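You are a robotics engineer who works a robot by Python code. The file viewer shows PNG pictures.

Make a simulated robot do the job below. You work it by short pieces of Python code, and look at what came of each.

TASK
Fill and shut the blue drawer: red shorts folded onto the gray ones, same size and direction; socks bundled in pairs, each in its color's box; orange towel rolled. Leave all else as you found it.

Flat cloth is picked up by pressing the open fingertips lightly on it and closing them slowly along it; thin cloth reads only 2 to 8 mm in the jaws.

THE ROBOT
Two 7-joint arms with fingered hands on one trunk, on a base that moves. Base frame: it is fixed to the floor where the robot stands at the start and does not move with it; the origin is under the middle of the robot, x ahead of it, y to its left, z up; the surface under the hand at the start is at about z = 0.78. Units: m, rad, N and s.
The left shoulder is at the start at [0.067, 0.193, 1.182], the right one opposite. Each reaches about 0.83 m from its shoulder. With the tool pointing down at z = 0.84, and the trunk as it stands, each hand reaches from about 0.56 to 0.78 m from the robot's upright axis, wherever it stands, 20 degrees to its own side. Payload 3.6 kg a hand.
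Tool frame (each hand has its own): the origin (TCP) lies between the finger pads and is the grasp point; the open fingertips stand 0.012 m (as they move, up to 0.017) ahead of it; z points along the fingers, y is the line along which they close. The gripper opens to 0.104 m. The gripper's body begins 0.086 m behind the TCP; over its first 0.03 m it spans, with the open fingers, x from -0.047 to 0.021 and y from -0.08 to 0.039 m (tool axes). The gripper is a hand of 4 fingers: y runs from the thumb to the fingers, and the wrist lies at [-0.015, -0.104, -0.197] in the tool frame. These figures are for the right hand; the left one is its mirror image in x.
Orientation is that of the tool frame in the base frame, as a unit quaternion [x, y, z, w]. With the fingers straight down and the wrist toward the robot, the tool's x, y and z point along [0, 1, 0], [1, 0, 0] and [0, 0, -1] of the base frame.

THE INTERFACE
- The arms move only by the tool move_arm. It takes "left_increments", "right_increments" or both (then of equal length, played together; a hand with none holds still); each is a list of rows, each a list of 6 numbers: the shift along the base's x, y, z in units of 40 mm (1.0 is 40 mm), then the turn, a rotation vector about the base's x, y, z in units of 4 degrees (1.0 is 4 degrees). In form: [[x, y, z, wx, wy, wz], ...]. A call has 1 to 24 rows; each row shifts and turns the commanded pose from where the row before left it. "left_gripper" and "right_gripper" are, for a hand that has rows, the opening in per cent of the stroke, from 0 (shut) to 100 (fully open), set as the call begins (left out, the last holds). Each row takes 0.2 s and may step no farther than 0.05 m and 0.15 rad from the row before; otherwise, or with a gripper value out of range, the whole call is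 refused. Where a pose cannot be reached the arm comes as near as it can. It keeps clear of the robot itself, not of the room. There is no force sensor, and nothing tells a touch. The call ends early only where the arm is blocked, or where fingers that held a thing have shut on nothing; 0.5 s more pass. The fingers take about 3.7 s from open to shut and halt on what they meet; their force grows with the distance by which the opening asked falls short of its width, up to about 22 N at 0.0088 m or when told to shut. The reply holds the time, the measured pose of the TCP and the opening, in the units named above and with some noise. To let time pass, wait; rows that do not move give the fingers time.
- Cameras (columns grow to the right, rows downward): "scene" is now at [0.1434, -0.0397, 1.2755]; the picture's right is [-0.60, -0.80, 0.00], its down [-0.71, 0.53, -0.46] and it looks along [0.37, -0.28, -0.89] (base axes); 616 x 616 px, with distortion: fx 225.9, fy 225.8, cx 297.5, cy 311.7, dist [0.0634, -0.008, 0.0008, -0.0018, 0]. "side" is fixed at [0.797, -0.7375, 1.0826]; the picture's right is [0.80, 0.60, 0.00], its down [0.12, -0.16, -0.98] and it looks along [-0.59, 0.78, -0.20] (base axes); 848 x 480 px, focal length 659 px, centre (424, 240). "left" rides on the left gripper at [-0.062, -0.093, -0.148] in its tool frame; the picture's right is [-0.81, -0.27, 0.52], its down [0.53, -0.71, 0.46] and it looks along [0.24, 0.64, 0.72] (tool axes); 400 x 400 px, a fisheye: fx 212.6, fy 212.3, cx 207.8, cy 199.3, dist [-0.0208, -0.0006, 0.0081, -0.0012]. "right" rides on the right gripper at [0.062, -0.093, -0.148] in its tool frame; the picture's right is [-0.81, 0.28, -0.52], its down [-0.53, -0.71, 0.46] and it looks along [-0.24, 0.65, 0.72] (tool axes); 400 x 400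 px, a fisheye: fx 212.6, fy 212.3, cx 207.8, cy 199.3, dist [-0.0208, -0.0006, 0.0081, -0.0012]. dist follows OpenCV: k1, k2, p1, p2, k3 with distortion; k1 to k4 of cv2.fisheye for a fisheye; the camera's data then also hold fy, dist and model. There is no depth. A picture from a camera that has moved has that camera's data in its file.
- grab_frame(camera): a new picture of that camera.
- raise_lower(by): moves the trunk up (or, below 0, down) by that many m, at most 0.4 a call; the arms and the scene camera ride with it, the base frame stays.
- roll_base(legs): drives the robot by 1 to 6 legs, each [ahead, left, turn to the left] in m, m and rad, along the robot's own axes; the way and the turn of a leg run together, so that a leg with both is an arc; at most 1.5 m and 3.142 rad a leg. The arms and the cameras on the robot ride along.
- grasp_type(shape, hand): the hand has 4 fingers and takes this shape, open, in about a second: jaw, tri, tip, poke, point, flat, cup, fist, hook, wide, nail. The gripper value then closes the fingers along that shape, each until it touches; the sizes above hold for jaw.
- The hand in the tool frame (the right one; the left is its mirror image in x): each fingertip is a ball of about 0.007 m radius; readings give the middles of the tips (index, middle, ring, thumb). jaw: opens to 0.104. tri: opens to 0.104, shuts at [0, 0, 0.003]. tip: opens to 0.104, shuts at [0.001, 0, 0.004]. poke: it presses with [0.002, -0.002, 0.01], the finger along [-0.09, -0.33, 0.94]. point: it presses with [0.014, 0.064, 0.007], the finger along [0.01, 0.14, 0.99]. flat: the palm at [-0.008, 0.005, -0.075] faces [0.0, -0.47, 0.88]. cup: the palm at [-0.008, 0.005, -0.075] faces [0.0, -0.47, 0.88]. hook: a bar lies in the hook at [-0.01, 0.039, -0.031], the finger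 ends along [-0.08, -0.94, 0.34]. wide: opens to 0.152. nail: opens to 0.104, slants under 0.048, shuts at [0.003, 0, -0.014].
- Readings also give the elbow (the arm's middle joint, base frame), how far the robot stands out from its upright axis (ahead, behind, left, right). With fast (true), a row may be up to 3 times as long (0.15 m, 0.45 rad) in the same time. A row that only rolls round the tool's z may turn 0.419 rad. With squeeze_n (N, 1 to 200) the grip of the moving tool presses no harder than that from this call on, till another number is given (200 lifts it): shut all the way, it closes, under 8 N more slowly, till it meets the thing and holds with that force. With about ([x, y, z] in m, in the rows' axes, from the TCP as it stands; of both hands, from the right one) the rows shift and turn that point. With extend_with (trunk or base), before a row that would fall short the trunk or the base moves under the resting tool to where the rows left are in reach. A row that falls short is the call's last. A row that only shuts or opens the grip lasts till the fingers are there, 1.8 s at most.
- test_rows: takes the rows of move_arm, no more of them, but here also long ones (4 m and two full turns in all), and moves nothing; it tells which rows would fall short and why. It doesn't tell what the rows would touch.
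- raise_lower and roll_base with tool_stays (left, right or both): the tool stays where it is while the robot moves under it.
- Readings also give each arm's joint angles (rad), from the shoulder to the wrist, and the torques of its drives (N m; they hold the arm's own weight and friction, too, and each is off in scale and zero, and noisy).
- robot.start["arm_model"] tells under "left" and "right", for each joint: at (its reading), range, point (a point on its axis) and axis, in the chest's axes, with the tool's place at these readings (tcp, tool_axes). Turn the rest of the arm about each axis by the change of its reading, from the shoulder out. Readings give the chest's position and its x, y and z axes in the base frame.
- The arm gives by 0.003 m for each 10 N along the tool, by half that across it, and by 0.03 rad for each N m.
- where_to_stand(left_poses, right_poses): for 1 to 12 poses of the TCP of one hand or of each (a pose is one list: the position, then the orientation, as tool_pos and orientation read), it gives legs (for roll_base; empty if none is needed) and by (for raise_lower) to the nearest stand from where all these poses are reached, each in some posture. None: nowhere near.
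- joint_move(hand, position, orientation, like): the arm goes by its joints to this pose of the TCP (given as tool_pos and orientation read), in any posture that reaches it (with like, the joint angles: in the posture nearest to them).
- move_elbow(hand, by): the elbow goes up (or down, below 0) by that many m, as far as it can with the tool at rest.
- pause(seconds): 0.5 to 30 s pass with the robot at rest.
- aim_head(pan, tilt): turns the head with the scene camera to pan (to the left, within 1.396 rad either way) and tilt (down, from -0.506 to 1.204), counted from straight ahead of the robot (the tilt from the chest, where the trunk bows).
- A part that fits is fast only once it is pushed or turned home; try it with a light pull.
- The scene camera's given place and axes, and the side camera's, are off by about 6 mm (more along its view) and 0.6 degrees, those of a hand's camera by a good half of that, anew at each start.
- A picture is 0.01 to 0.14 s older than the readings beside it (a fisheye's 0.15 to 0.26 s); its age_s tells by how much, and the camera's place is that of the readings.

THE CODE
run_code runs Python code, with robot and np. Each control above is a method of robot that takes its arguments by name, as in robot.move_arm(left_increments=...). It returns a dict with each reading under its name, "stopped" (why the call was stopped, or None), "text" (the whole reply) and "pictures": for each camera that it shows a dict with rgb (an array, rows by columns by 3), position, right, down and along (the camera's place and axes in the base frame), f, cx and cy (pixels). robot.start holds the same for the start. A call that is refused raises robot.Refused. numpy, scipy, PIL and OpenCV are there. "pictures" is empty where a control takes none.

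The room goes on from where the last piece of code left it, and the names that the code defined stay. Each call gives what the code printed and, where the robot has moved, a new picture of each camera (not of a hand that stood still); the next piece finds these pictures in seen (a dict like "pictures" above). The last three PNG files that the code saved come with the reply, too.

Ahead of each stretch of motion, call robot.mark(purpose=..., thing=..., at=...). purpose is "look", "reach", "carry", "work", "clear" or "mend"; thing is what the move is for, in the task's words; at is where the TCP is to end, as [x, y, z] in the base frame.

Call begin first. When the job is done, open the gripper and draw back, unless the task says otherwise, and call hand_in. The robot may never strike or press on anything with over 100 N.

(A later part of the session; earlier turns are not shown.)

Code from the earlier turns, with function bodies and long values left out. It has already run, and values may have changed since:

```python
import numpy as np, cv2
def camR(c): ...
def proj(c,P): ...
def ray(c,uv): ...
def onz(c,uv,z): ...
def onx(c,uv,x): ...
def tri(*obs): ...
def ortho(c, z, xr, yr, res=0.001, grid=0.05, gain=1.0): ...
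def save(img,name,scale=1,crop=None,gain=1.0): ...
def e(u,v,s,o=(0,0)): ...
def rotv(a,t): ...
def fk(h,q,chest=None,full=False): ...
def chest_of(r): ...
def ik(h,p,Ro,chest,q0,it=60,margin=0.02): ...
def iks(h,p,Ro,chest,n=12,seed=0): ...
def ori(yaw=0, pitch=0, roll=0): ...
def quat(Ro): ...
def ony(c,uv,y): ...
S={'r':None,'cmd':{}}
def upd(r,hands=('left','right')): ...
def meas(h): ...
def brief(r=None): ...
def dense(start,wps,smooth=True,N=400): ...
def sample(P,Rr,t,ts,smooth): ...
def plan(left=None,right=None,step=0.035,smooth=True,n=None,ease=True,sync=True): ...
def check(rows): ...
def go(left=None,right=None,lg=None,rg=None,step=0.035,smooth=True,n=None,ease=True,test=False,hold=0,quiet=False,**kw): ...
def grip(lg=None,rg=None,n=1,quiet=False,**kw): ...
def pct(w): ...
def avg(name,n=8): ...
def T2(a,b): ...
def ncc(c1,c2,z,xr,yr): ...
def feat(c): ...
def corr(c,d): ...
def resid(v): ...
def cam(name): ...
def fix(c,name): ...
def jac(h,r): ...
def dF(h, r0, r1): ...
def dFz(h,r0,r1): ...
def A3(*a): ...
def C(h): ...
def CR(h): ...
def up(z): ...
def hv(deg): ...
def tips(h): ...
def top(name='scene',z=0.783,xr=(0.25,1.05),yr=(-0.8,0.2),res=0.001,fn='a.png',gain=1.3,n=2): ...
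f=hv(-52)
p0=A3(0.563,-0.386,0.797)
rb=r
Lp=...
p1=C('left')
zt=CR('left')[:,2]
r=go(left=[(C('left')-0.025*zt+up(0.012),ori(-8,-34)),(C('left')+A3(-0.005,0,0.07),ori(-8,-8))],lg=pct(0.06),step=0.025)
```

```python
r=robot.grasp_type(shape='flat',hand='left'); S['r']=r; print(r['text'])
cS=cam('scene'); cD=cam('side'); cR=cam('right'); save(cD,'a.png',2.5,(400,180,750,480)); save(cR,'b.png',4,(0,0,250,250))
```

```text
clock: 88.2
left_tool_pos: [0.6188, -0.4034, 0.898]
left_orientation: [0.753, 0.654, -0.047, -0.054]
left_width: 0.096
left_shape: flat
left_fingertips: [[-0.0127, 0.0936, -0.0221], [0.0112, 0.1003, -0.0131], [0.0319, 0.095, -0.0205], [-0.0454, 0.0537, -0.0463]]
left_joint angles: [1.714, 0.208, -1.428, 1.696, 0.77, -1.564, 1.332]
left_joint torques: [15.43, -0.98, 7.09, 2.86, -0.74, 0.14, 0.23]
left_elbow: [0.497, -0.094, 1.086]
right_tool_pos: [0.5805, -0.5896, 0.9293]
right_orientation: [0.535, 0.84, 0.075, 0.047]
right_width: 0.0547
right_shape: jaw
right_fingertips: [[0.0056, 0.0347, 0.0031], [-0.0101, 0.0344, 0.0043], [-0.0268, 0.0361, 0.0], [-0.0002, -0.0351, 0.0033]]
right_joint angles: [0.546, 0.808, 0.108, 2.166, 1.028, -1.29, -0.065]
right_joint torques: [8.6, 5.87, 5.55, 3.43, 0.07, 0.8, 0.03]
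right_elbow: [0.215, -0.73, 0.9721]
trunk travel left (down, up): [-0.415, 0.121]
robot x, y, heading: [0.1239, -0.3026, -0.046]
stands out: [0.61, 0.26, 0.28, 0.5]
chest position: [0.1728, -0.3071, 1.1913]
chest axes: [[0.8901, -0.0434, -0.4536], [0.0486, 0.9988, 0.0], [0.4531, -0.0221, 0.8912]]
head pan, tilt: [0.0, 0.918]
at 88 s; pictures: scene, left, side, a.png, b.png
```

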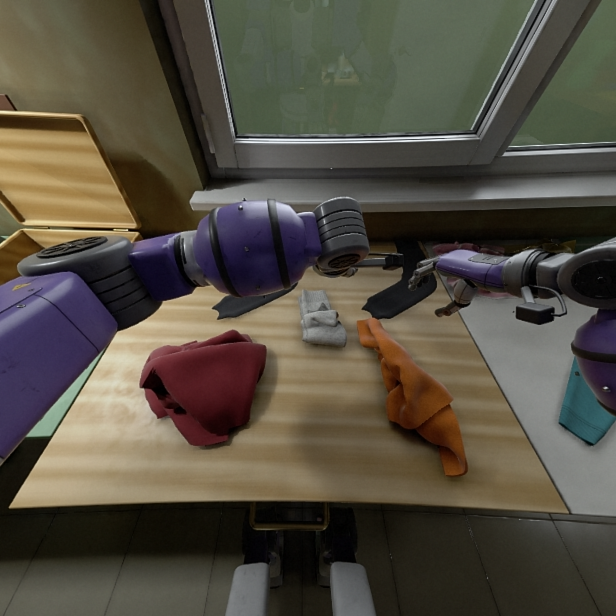

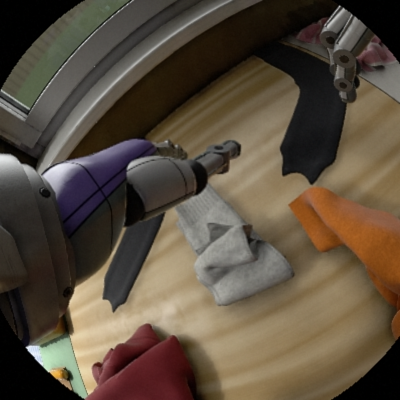

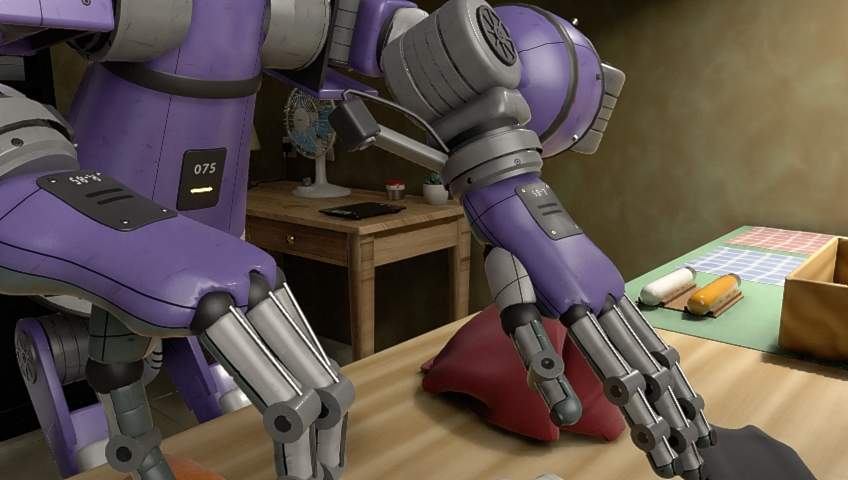

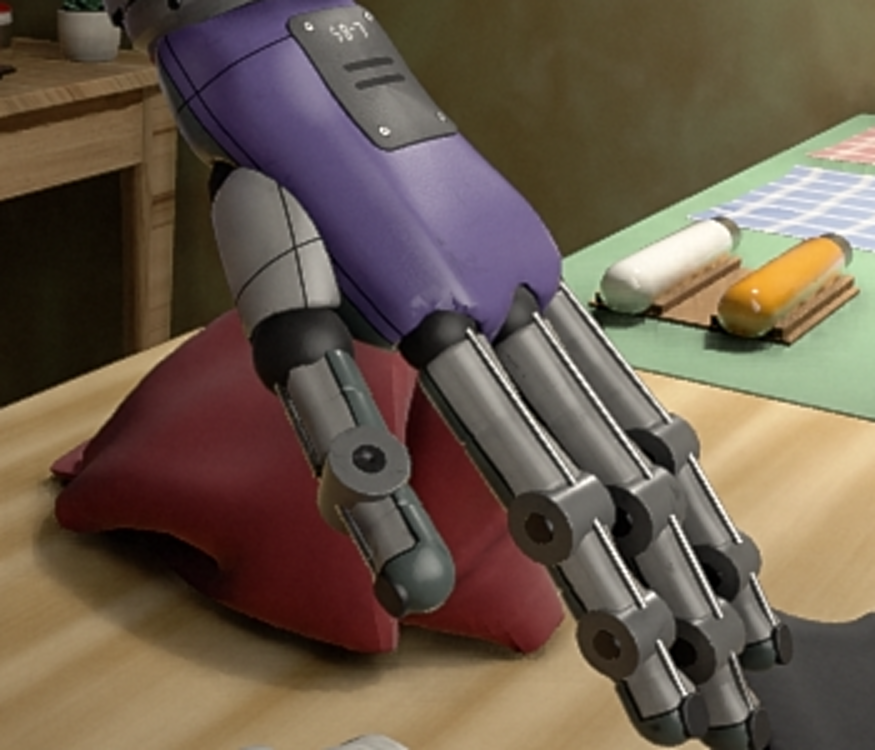

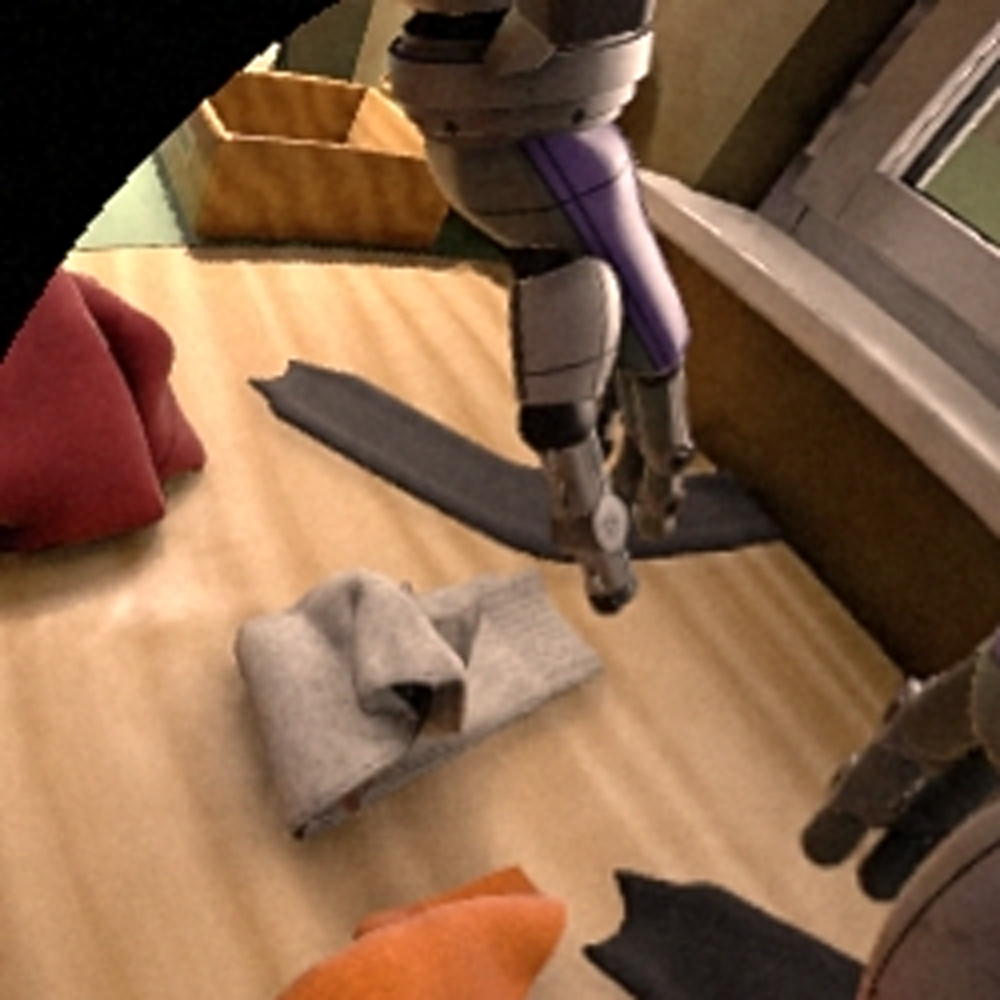

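```python
def flatpose(h,contact,s,yaw,pitch=26):
    Ro=ori(yaw,pitch); q=np.array([0.009 if h=='left' else -0.009,0.090,-0.012])+s*np.array([0,-0.813,-0.582])
    return (np.array(contact)-Ro@q,Ro)
cL=cam('left')
print(tri((cR,e(358,575,4)),(cL,(198,255))),tri((cR,e(360,690,4)),(cL,(250,262))))
f=hv(-3); c0=A3(0.612,-0.382,0.806)
Lp=[flatpose('left',c0+A3(-0.0,0,0.06),0.0,-3,18),flatpose('left',c0+up(0.02)-0.005*f,0.0,-3),flatpose('left',c0,0.004,-3)]
Lq=[flatpose('left',c0+0.05*f+up(0.002),0.054,-3),flatpose('left',c0+0.10*f+up(0.004),0.104,-3)]
go(left=Lp+Lq,test=True)
ch=chest_of(S['r']); q=np.array(S['r']['left_joint angles'])
for p,Ro in Lp+Lq:
    q,er=ik('left',p,Ro,ch,q); print(p.round(3),q.round(2),round(er,4),fk('left',q,ch,True)[2][[3,5]].round(3).tolist(),(p+Ro@A3(-0.062,-0.093,-0.148)).round(3))
```

```text
(array([ 0.6279, -0.3576,  0.8299]), [0.0086, 0.0086]) (array([ 0.5926, -0.4092,  0.8254]), [0.0004, 0.0004])
rows 12 every row is in reach
left fingertips at the last pose, as now bent (base frame): [[0.814, -0.414, 0.803], [0.823, -0.392, 0.797], [0.816, -0.37, 0.802], [0.765, -0.445, 0.807]]
[ 0.53  -0.387  0.827] [ 1.51  0.21 -1.84  2.05  0.02 -1.83  1.84] 0.0001 [[0.465, -0.092, 1.017], [0.37, -0.363, 0.982]] [ 0.393 -0.442  0.939]
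[ 0.531 -0.387  0.776] [ 1.42  0.17 -2.    1.89 -0.21 -1.79  1.95] 0.0 [[0.448, -0.102, 0.991], [0.352, -0.362, 0.907]] [ 0.38  -0.441  0.868]
[ 0.54  -0.387  0.755] [ 1.4   0.16 -2.01  1.81 -0.22 -1.73  1.98] 0.0 [[0.444, -0.104, 0.986], [0.361, -0.363, 0.886]] [ 0.388 -0.441  0.847]
[ 0.639 -0.392  0.749] [ 1.49  0.15 -1.94  1.54 -0.13 -1.43  1.95] 0.0 [[0.461, -0.109, 1.009], [0.46, -0.368, 0.88]] [ 0.488 -0.447  0.841]
[ 0.738 -0.398  0.742] [ 1.53  0.05 -1.89  1.13 -0.06 -1.09  1.92] 0.0 [[0.467, -0.141, 1.021], [0.559, -0.373, 0.874]] [ 0.587 -0.452  0.835]
at 88 s; pictures: scene, side
```

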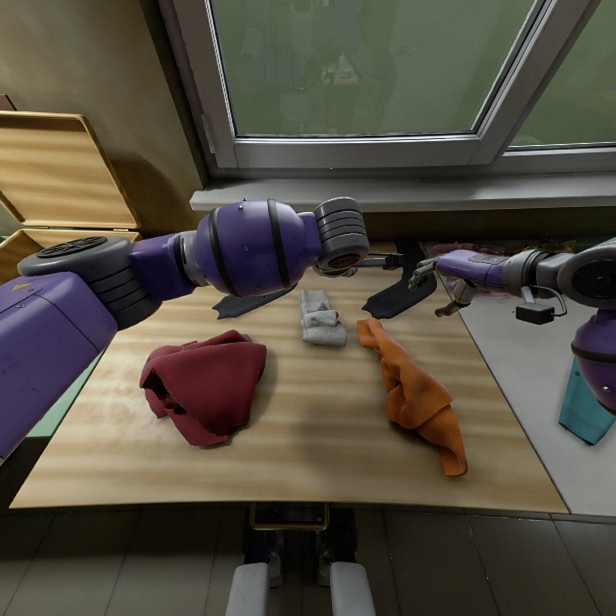

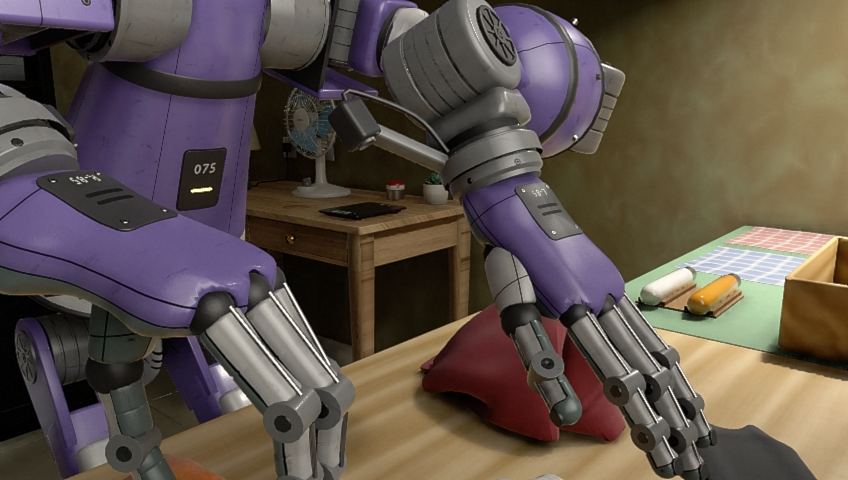

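```python
c0=A3(0.615,-0.383,0.809)
Lp=[flatpose('left',c0+A3(-0.0,0,0.055),0.0,-3,18),flatpose('left',c0+up(0.02)-0.003*f,0.0,-3),flatpose('left',c0,0.004,-3)]
robot.mark(purpose="work",thing="white socks",at=Lq[-1][0].tolist())
r=go(left=Lp,step=0.03,quiet=True); save(cam('right'),'a.png',5,(0,90,220,240),gain=1.2)
r=go(left=[flatpose('left',c0+0.05*f+up(0.002),0.054,-3)],step=0.018,quiet=True); save(cam('right'),'b.png',5,(0,90,220,240),gain=1.2)
save(cam('left'),'c.png',2.5,gain=1.3)
```

```text
at 92 s; pictures: scene, left, side, a.png, b.png, c.png
```

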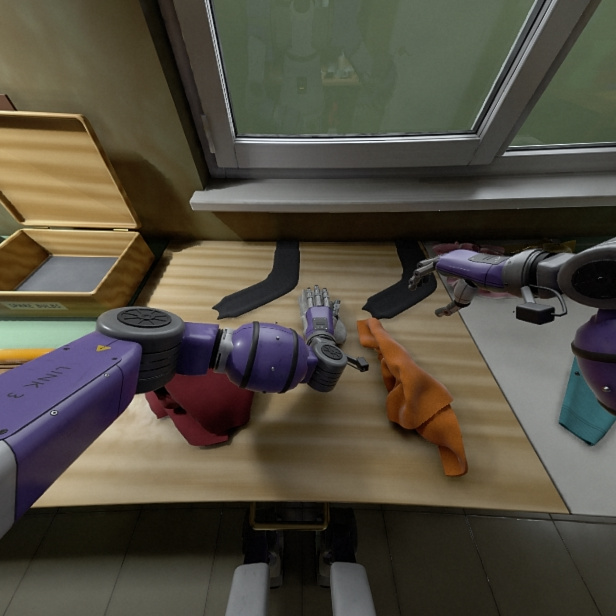

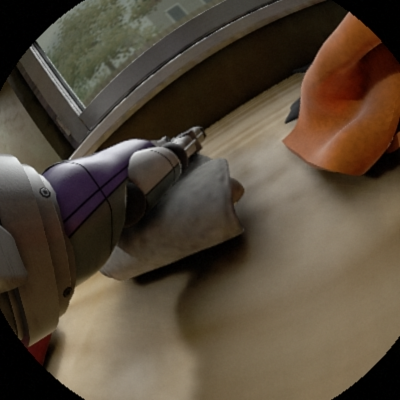

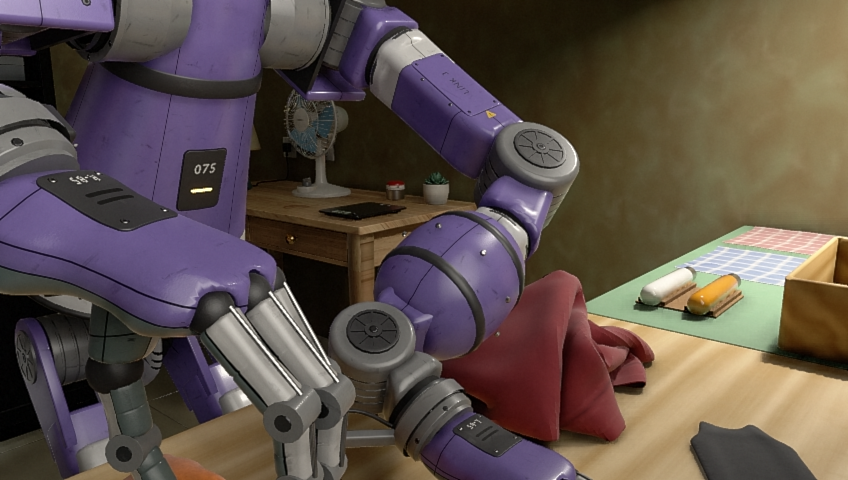

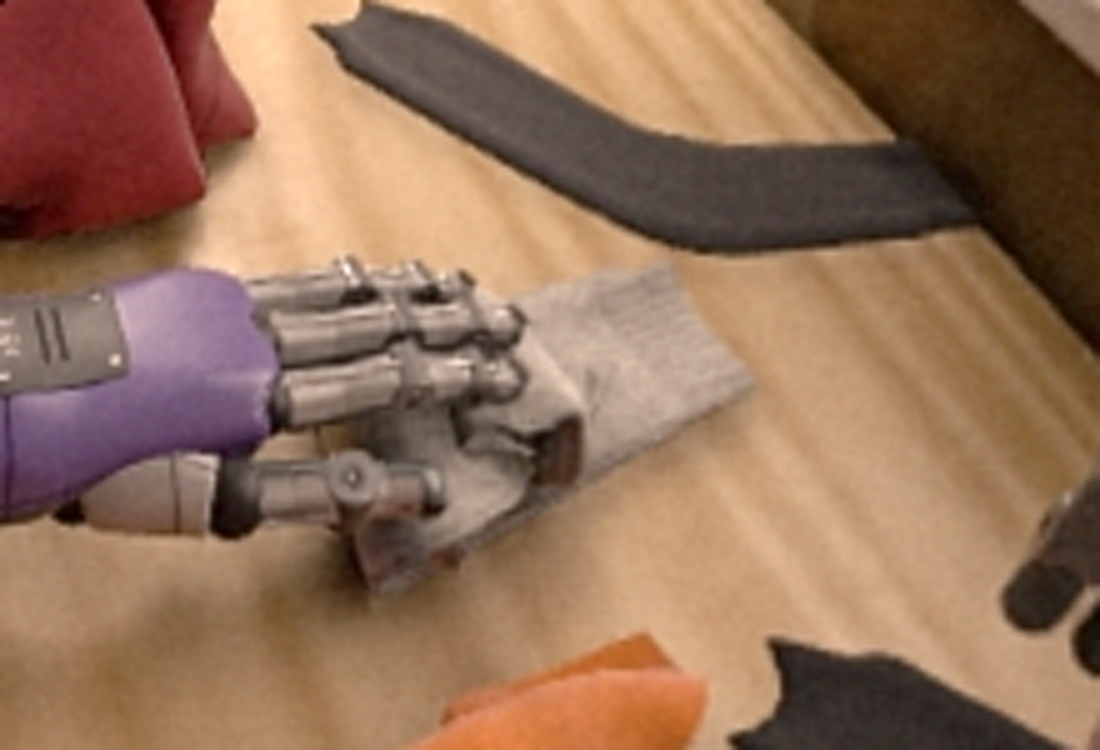

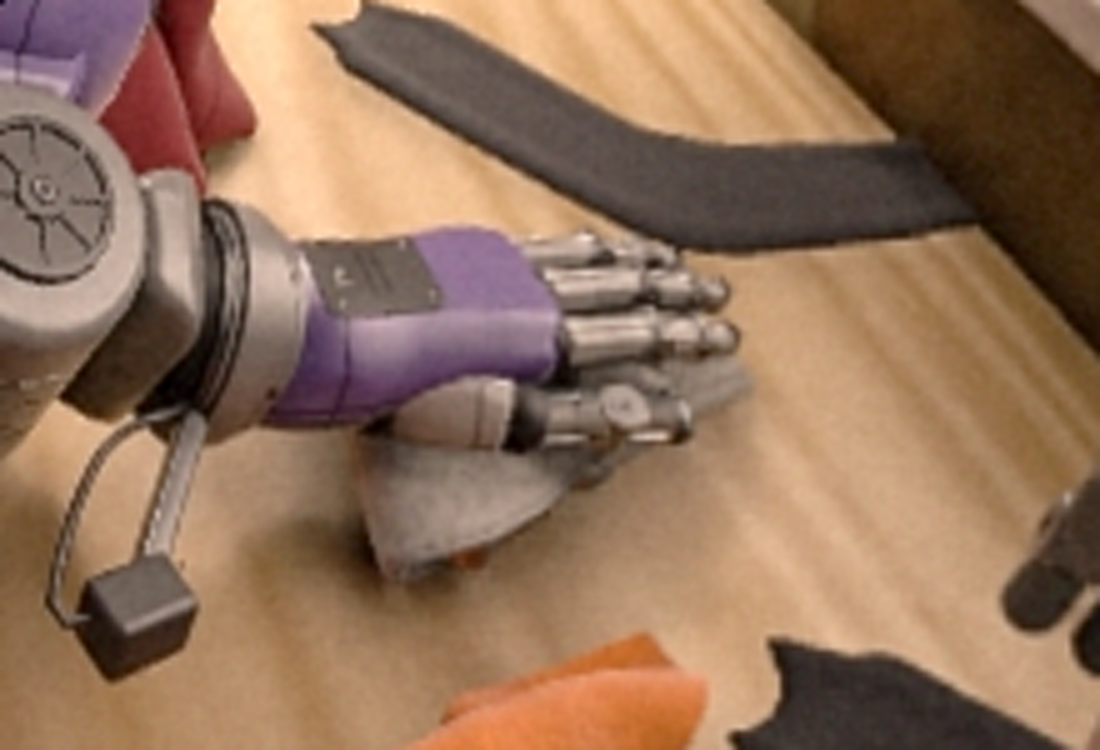

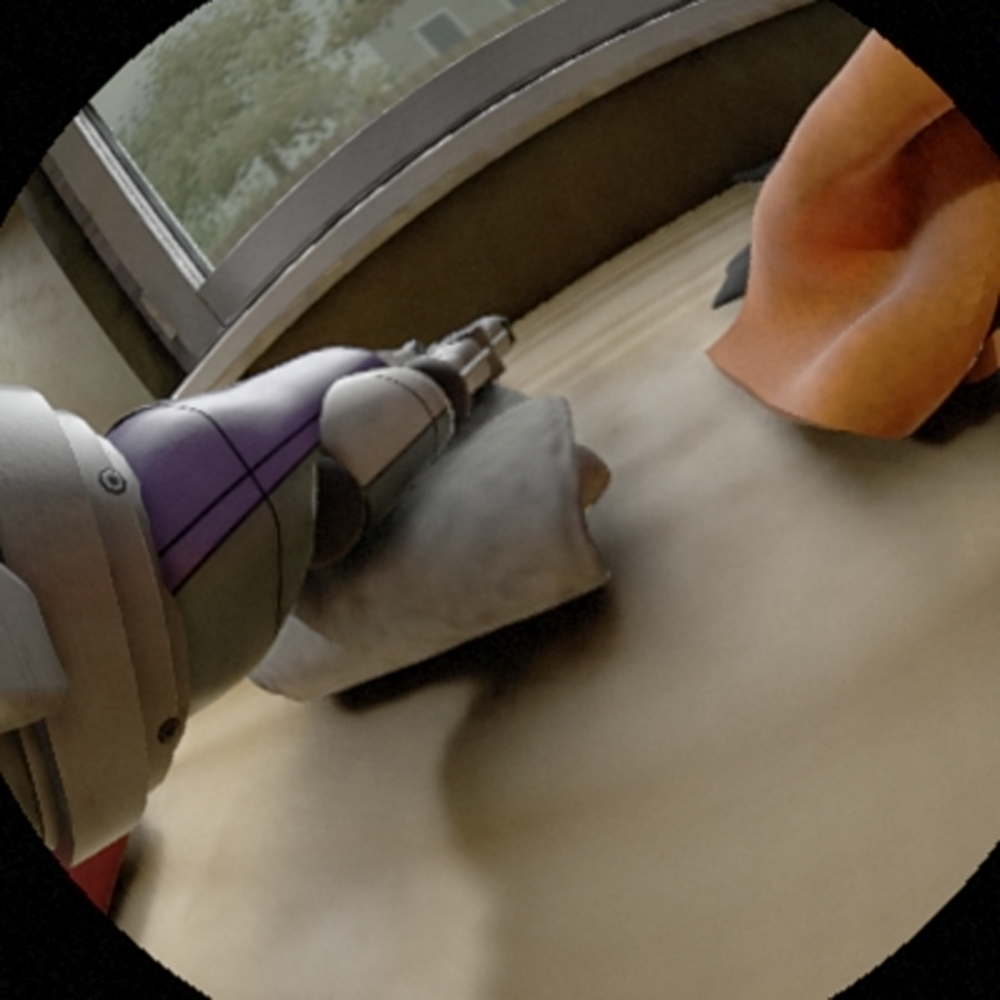

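```python
robot.mark(purpose="mend",thing="white socks",at=[0.60,-0.385,0.87])
r=go(left=[(C('left')+up(0.04),ori(-3,22)),(A3(0.595,-0.385,0.87),ori(-8,8))],step=0.03,quiet=True)
r=robot.grasp_type(shape='jaw',hand='left'); S['r']=r; print(r['left_width'])
cR=cam('right'); save(cR,'a.png',6,(0,100,180,240),gain=1.2); cL=top('left',z=0.795,xr=(0.45,0.85),yr=(-0.55,-0.2),res=0.0005,fn='c.png'); save(ortho(cR,0.795,(0.45,0.85),(-0.55,-0.2),0.0005),'b.png')
```

```text
0.0998
at 94 s; pictures: scene, left, side, a.png, c.png, b.png
```

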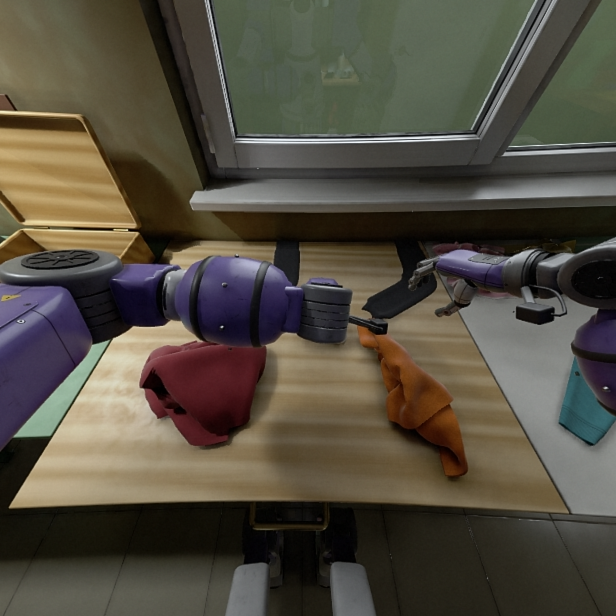

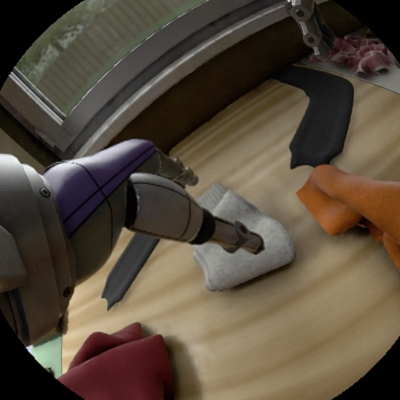

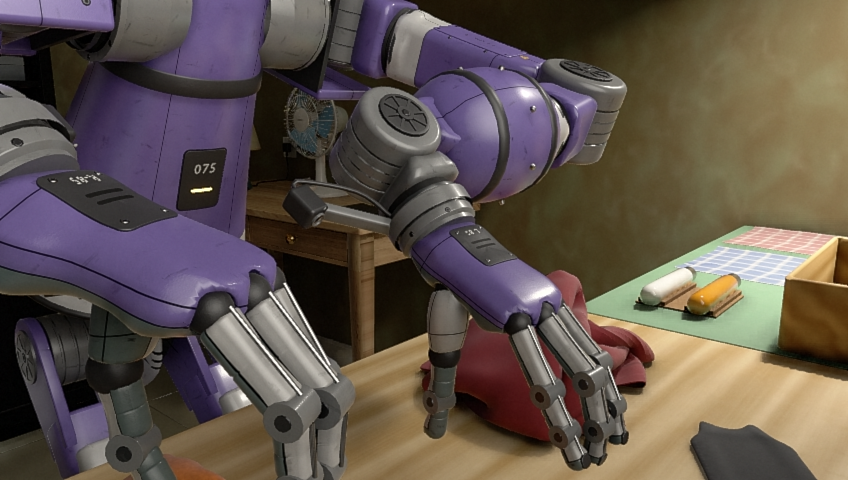

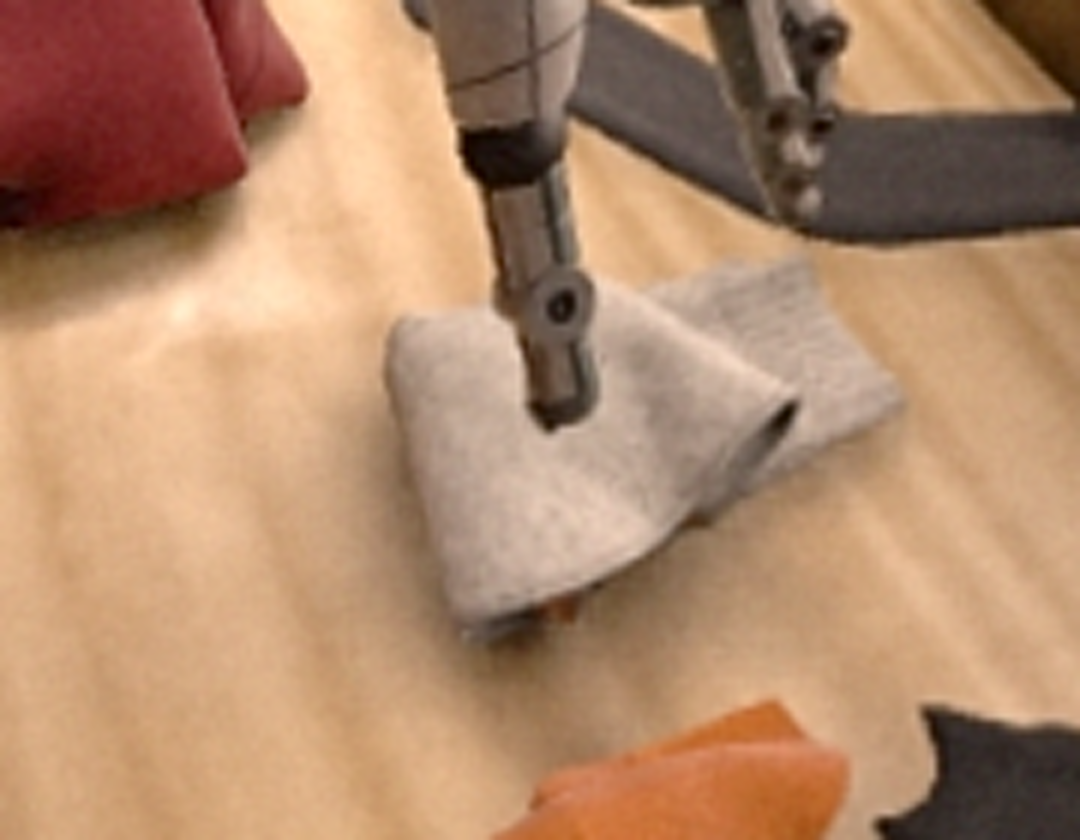

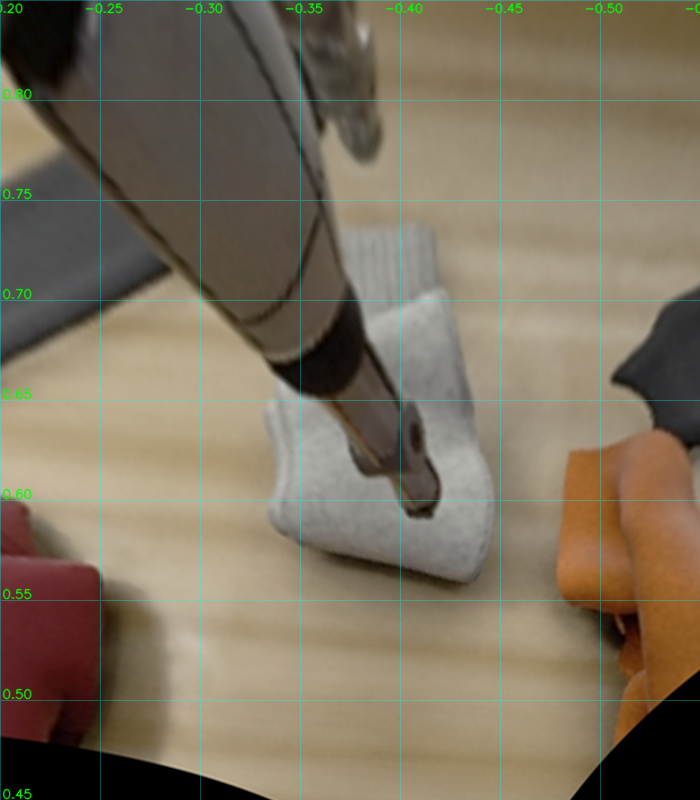

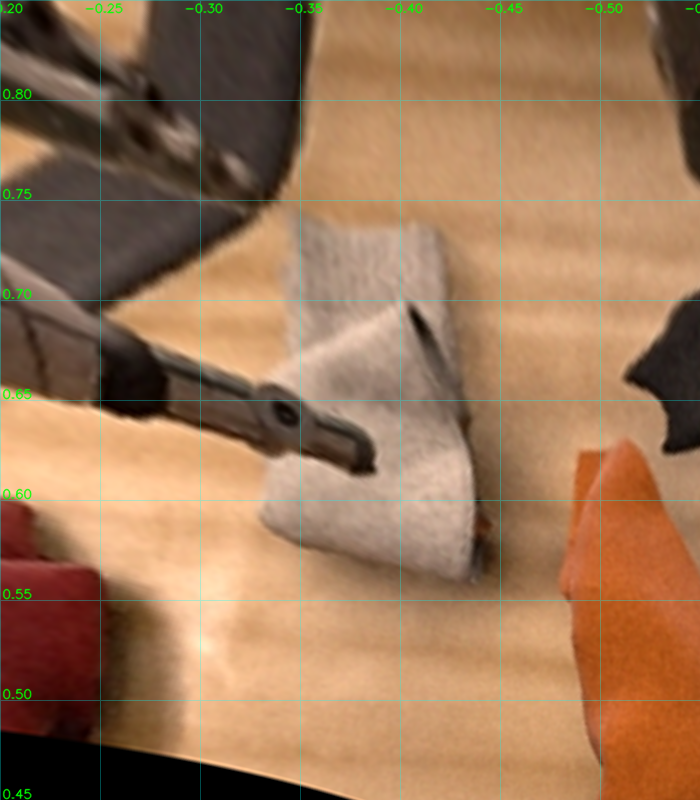

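```python
robot.mark(purpose="work",thing="white socks",at=[0.66,-0.388,0.82])
p0=A3(0.584,-0.386,0.7965)
r=go(left=[(p0+up(0.045),ori(-10,10)),(p0+up(0.025),ori(-10,10))],lg=pct(0.036),n=4,hold=6,quiet=True); rb=r; print(r['left_width'])
r=go(left=[p0],n=2,quiet=True); print(dFz('left',rb,r),meas('left')[0],tips('left'))
save(cam('right'),'a.png',6,(0,100,180,240),gain=1.2)
r=grip(lg=0,quiet=True); print(r['left_width'],dFz('left',rb,r))
Lp=[(A3(0.578,-0.386,0.82),ori(-8,4)),(A3(0.595,-0.387,0.845),ori(-6,-6)),(A3(0.635,-0.388,0.845),ori(-4,-18)),(A3(0.662,-0.388,0.824),ori(-3,-28))]
t=go(left=Lp,test=True)
if 'every row' in t['text']:
    r=go(left=Lp,step=0.02,quiet=True)
    save(cam('right'),'b.png',6,(0,100,180,240),gain=1.2); save(cam('left'),'c.png',2.5,gain=1.3)
```

```text
0.0365
6.9 [ 0.5843 -0.3872  0.7992] [[ 0.608  -0.3975  0.8009]
 [ 0.6111 -0.3803  0.8006]
 [ 0.6132 -0.365   0.8021]
 [ 0.5595 -0.3826  0.7919]]
0.0096 12.3
rows 6 every row is in reach
left fingertips at the last pose, as now bent (base frame): [[0.674, -0.395, 0.813], [0.675, -0.378, 0.813], [0.671, -0.361, 0.819], [0.657, -0.389, 0.825]]
at 103 s; pictures: scene, left, side, a.png, b.png, c.png
```

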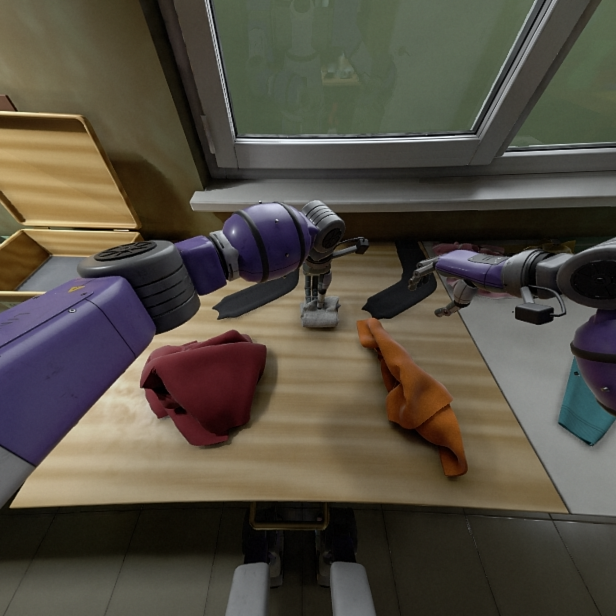

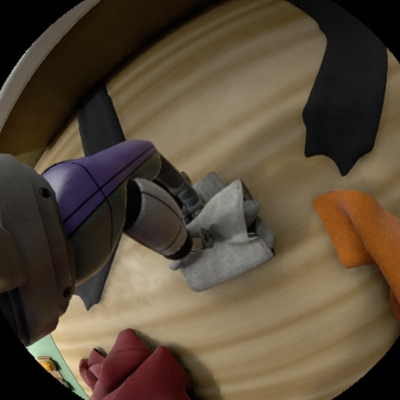

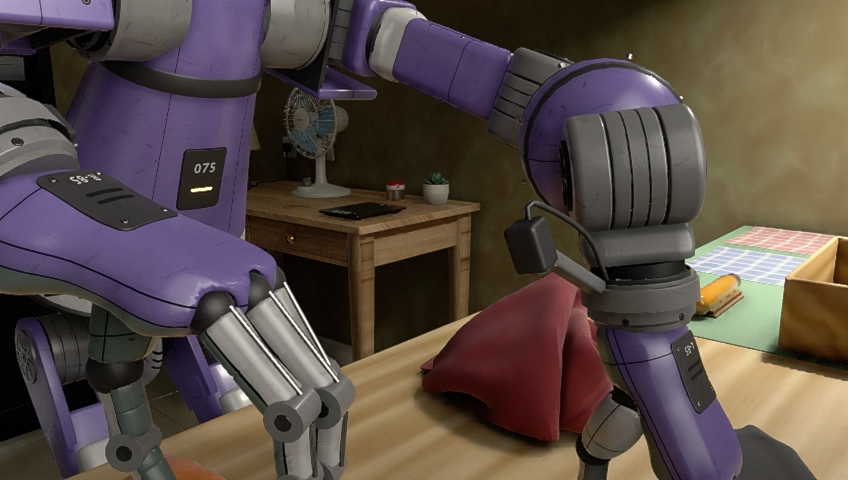

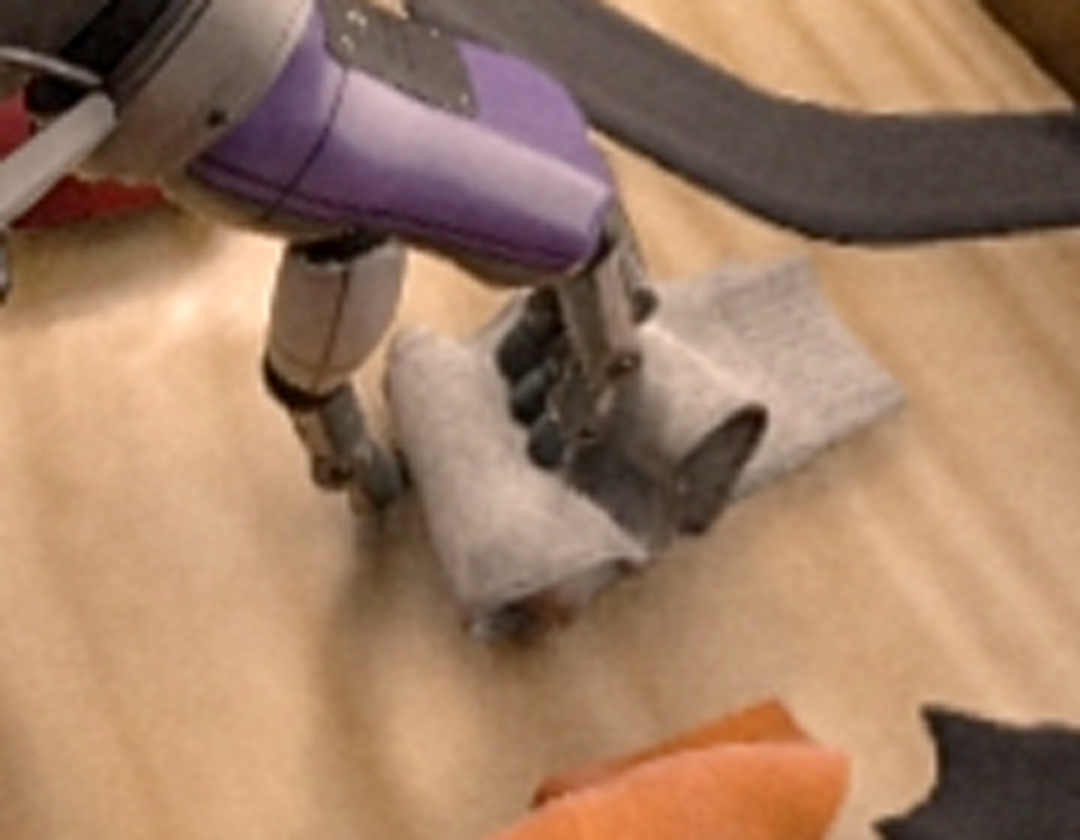

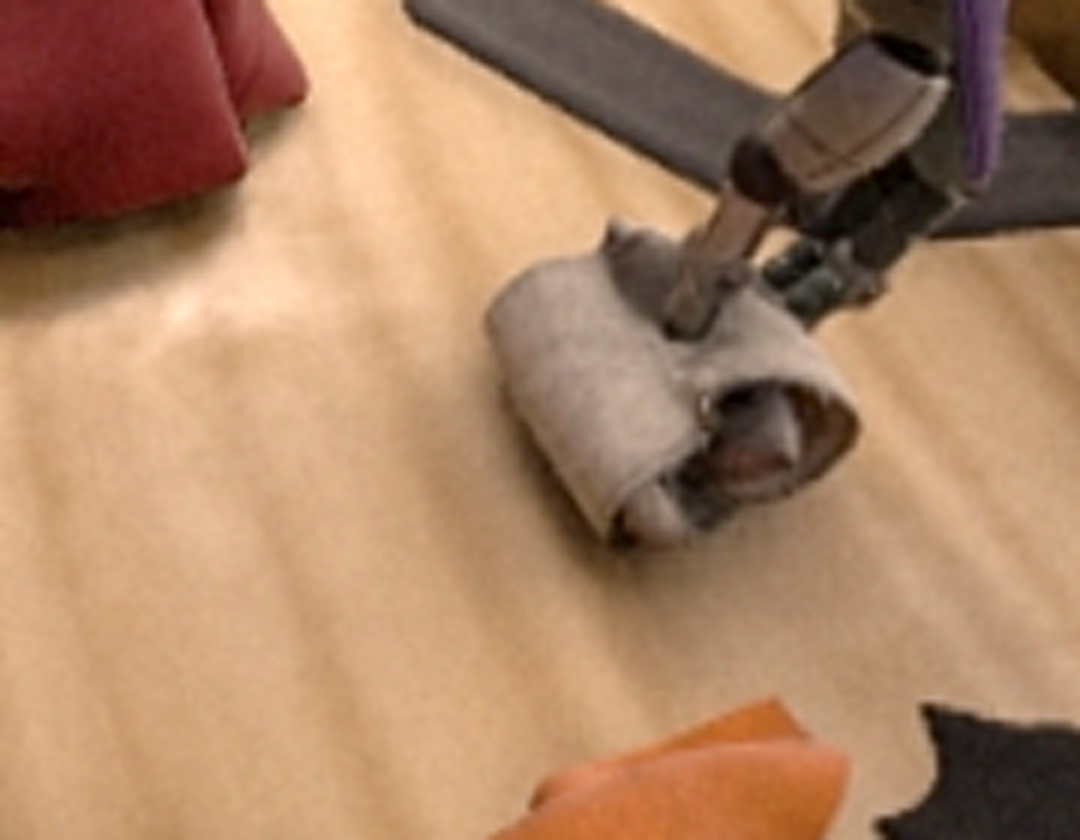

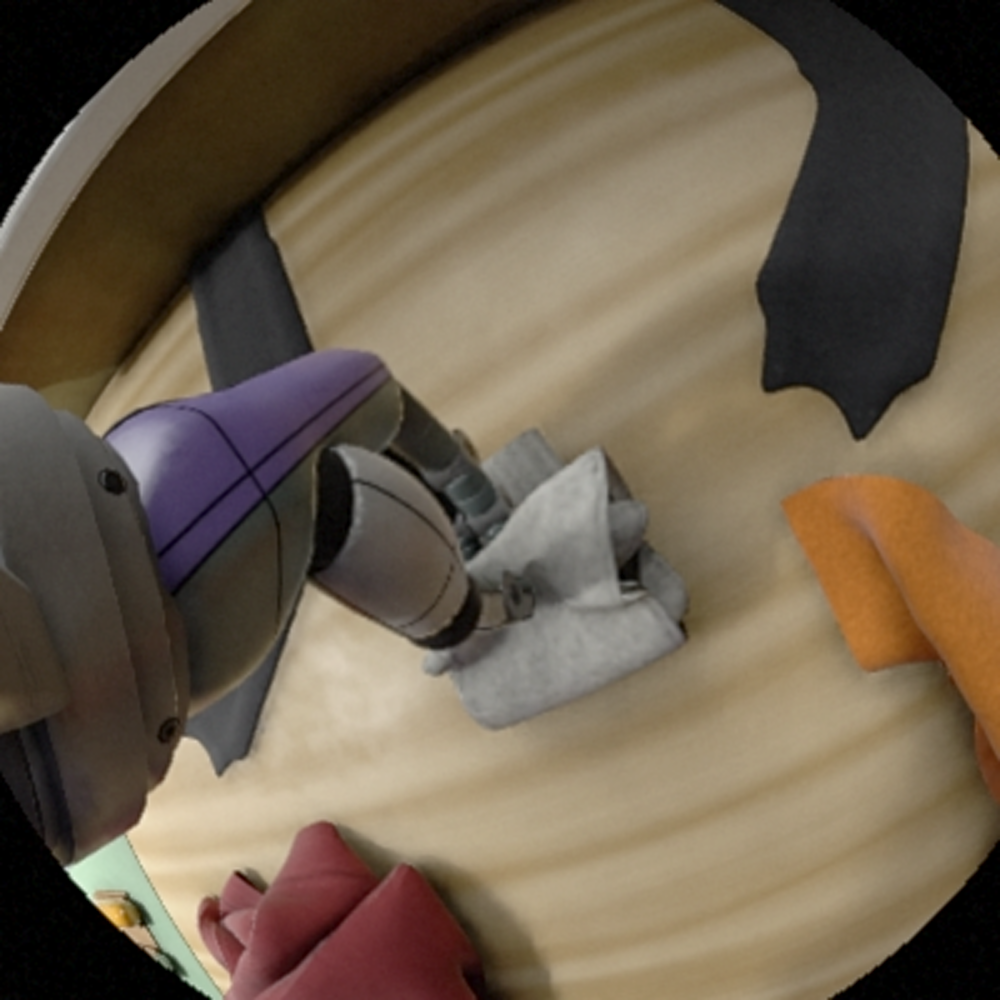

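```python
p1=C('left'); zt=CR('left')[:,2]
r=go(left=[p1+A3(0.008,0,0.003)],lg=pct(0.036),n=3,hold=1,quiet=True); print(r['left_width'])
r=go(left=[(C('left')+up(0.025),ori(-3,-20)),(A3(0.65,-0.387,0.875),ori(-3,5))],lg=pct(0.045),step=0.025)
cR=cam('right'); save(cR,'a.png',6,(0,100,180,240),gain=1.2); cL=top('left',z=0.795,xr=(0.5,0.85),yr=(-0.55,-0.2),res=0.0005,fn='c.png'); save(ortho(cR,0.795,(0.5,0.85),(-0.55,-0.2),0.0005),'b.png')
```

```text
0.0371
t=105.8 stopped=None base=[0.1239, -0.3026, -0.046] chest=[0.1729, -0.3072, 1.1911]
   left [0.6501, -0.3874, 0.8745] [0.725, 0.688, 0.028, 0.032] w 0.0442 q [1.738, 0.257, -1.609, 1.744, 0.527, -1.475, 1.56] tq [14.86, -0.53, 7.15, 2.69, -0.9, 0.06, 0.24]
   right [0.5805, -0.5896, 0.9293] [0.535, 0.84, 0.075, 0.047] w 0.0547 q [0.546, 0.808, 0.108, 2.168, 1.028, -1.29, -0.065] tq [8.56, 5.58, 5.38, 3.51, 0.06, 0.81, 0.02]
at 106 s; pictures: scene, left, side, a.png, c.png, b.png
```

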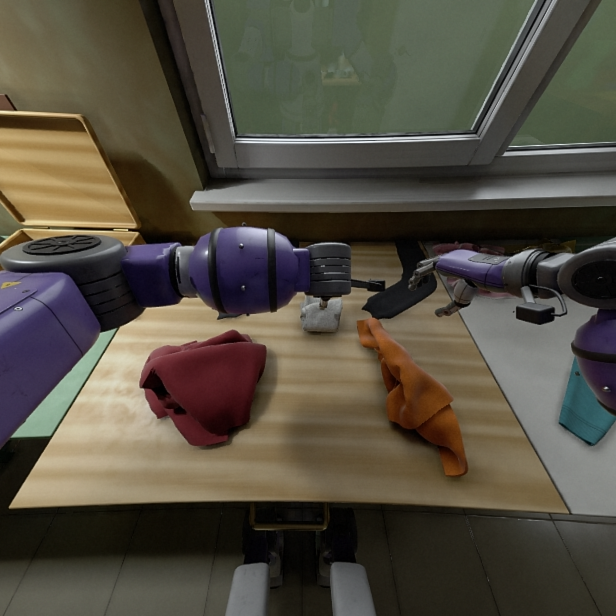

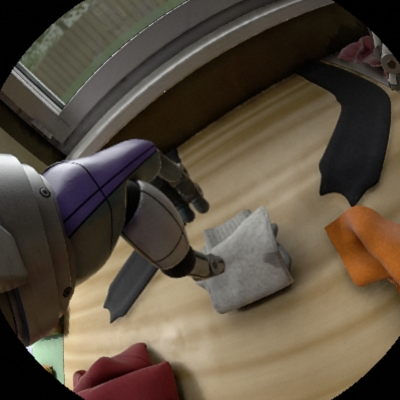

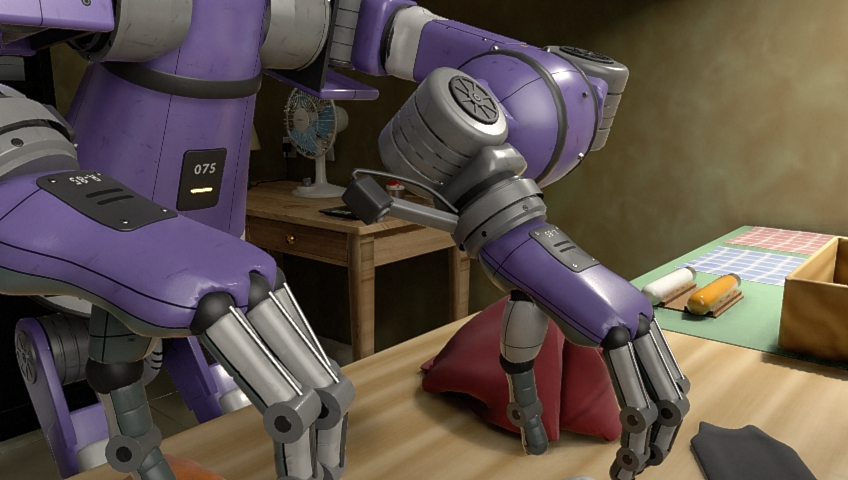

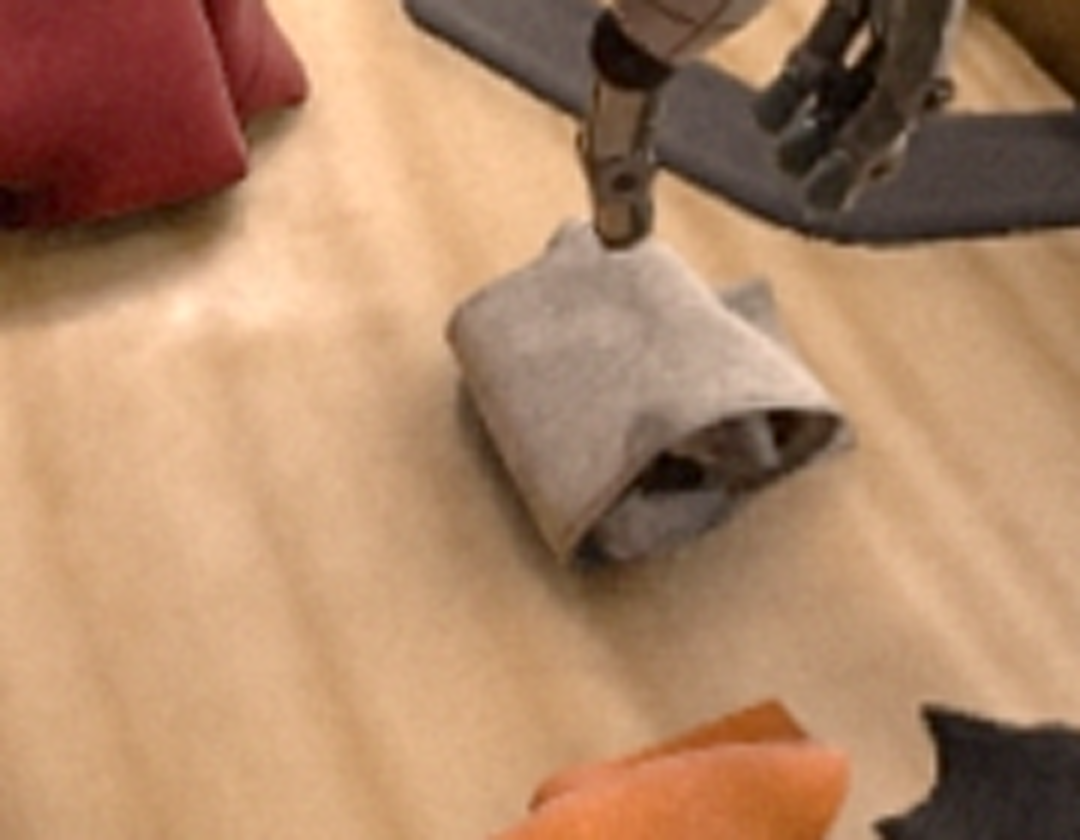

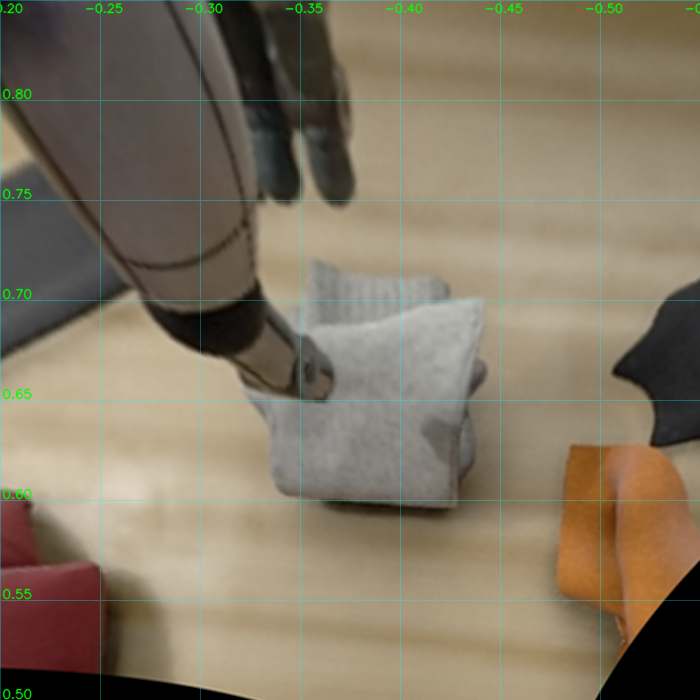

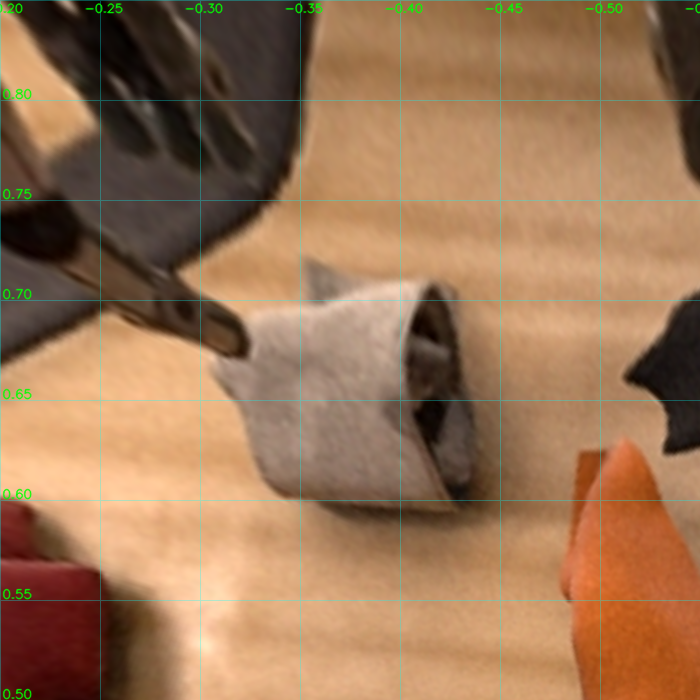

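```python
pg=A3(0.653,-0.385,0.797)
for yw in (0,25,50):
    go(left=[(pg+up(0.04),ori(-2,2)),pg,(pg+up(0.08),ori(-2,2)),(A3(0.58,-0.2,0.97),ori(yw*0.3,2)),(A3(0.43,0.04,0.94),ori(yw*0.9,2)),(A3(0.375,0.09,0.80),ori(yw,2))],test=True)
```

```text
rows 24 left hand would fall short: row 13, 14, 15, 16, 17, 18, 19, 20, 21, 22 (row 13: joint 4 at its end (1 is at the shoulder); short by 0.009 m and 0.0 rad; another posture of the arm reaches the last pose; with extend_with the robot looks for a place from which the rows are in reach)
left fingertips at the last pose, as now bent (base frame): [[0.406, 0.083, 0.797], [0.405, 0.1, 0.797], [0.405, 0.117, 0.801], [0.346, 0.089, 0.796]]
rows 24 left hand would fall short: row 13, 14, 15, 16, 17, 18, 19, 20, 21, 22 (row 13: joint 4 at its end (1 is at the shoulder); short by 0.008 m and 0.0 rad; another posture of the arm reaches the last pose; with extend_with the robot looks for a place from which the rows are in reach)
left fingertips at the last pose, as now bent (base frame): [[0.405, 0.097, 0.797], [0.397, 0.112, 0.797], [0.391, 0.127, 0.801], [0.348, 0.077, 0.796]]
rows 24 left hand would fall short: row 14, 15, 16, 17, 18, 19, 20, 21, 22 (row 14: joint 4 at its end (1 is at the shoulder); short by 0.036 m and 0.052 rad; another posture of the arm reaches the last pose; with extend_with the robot looks for a place from which the rows are in reach)
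left fingertips at the last pose, as now bent (base frame): [[0.399, 0.109, 0.797], [0.386, 0.119, 0.797], [0.373, 0.13, 0.801], [0.356, 0.066, 0.796]]
at 106 s; pictures: scene, side
```

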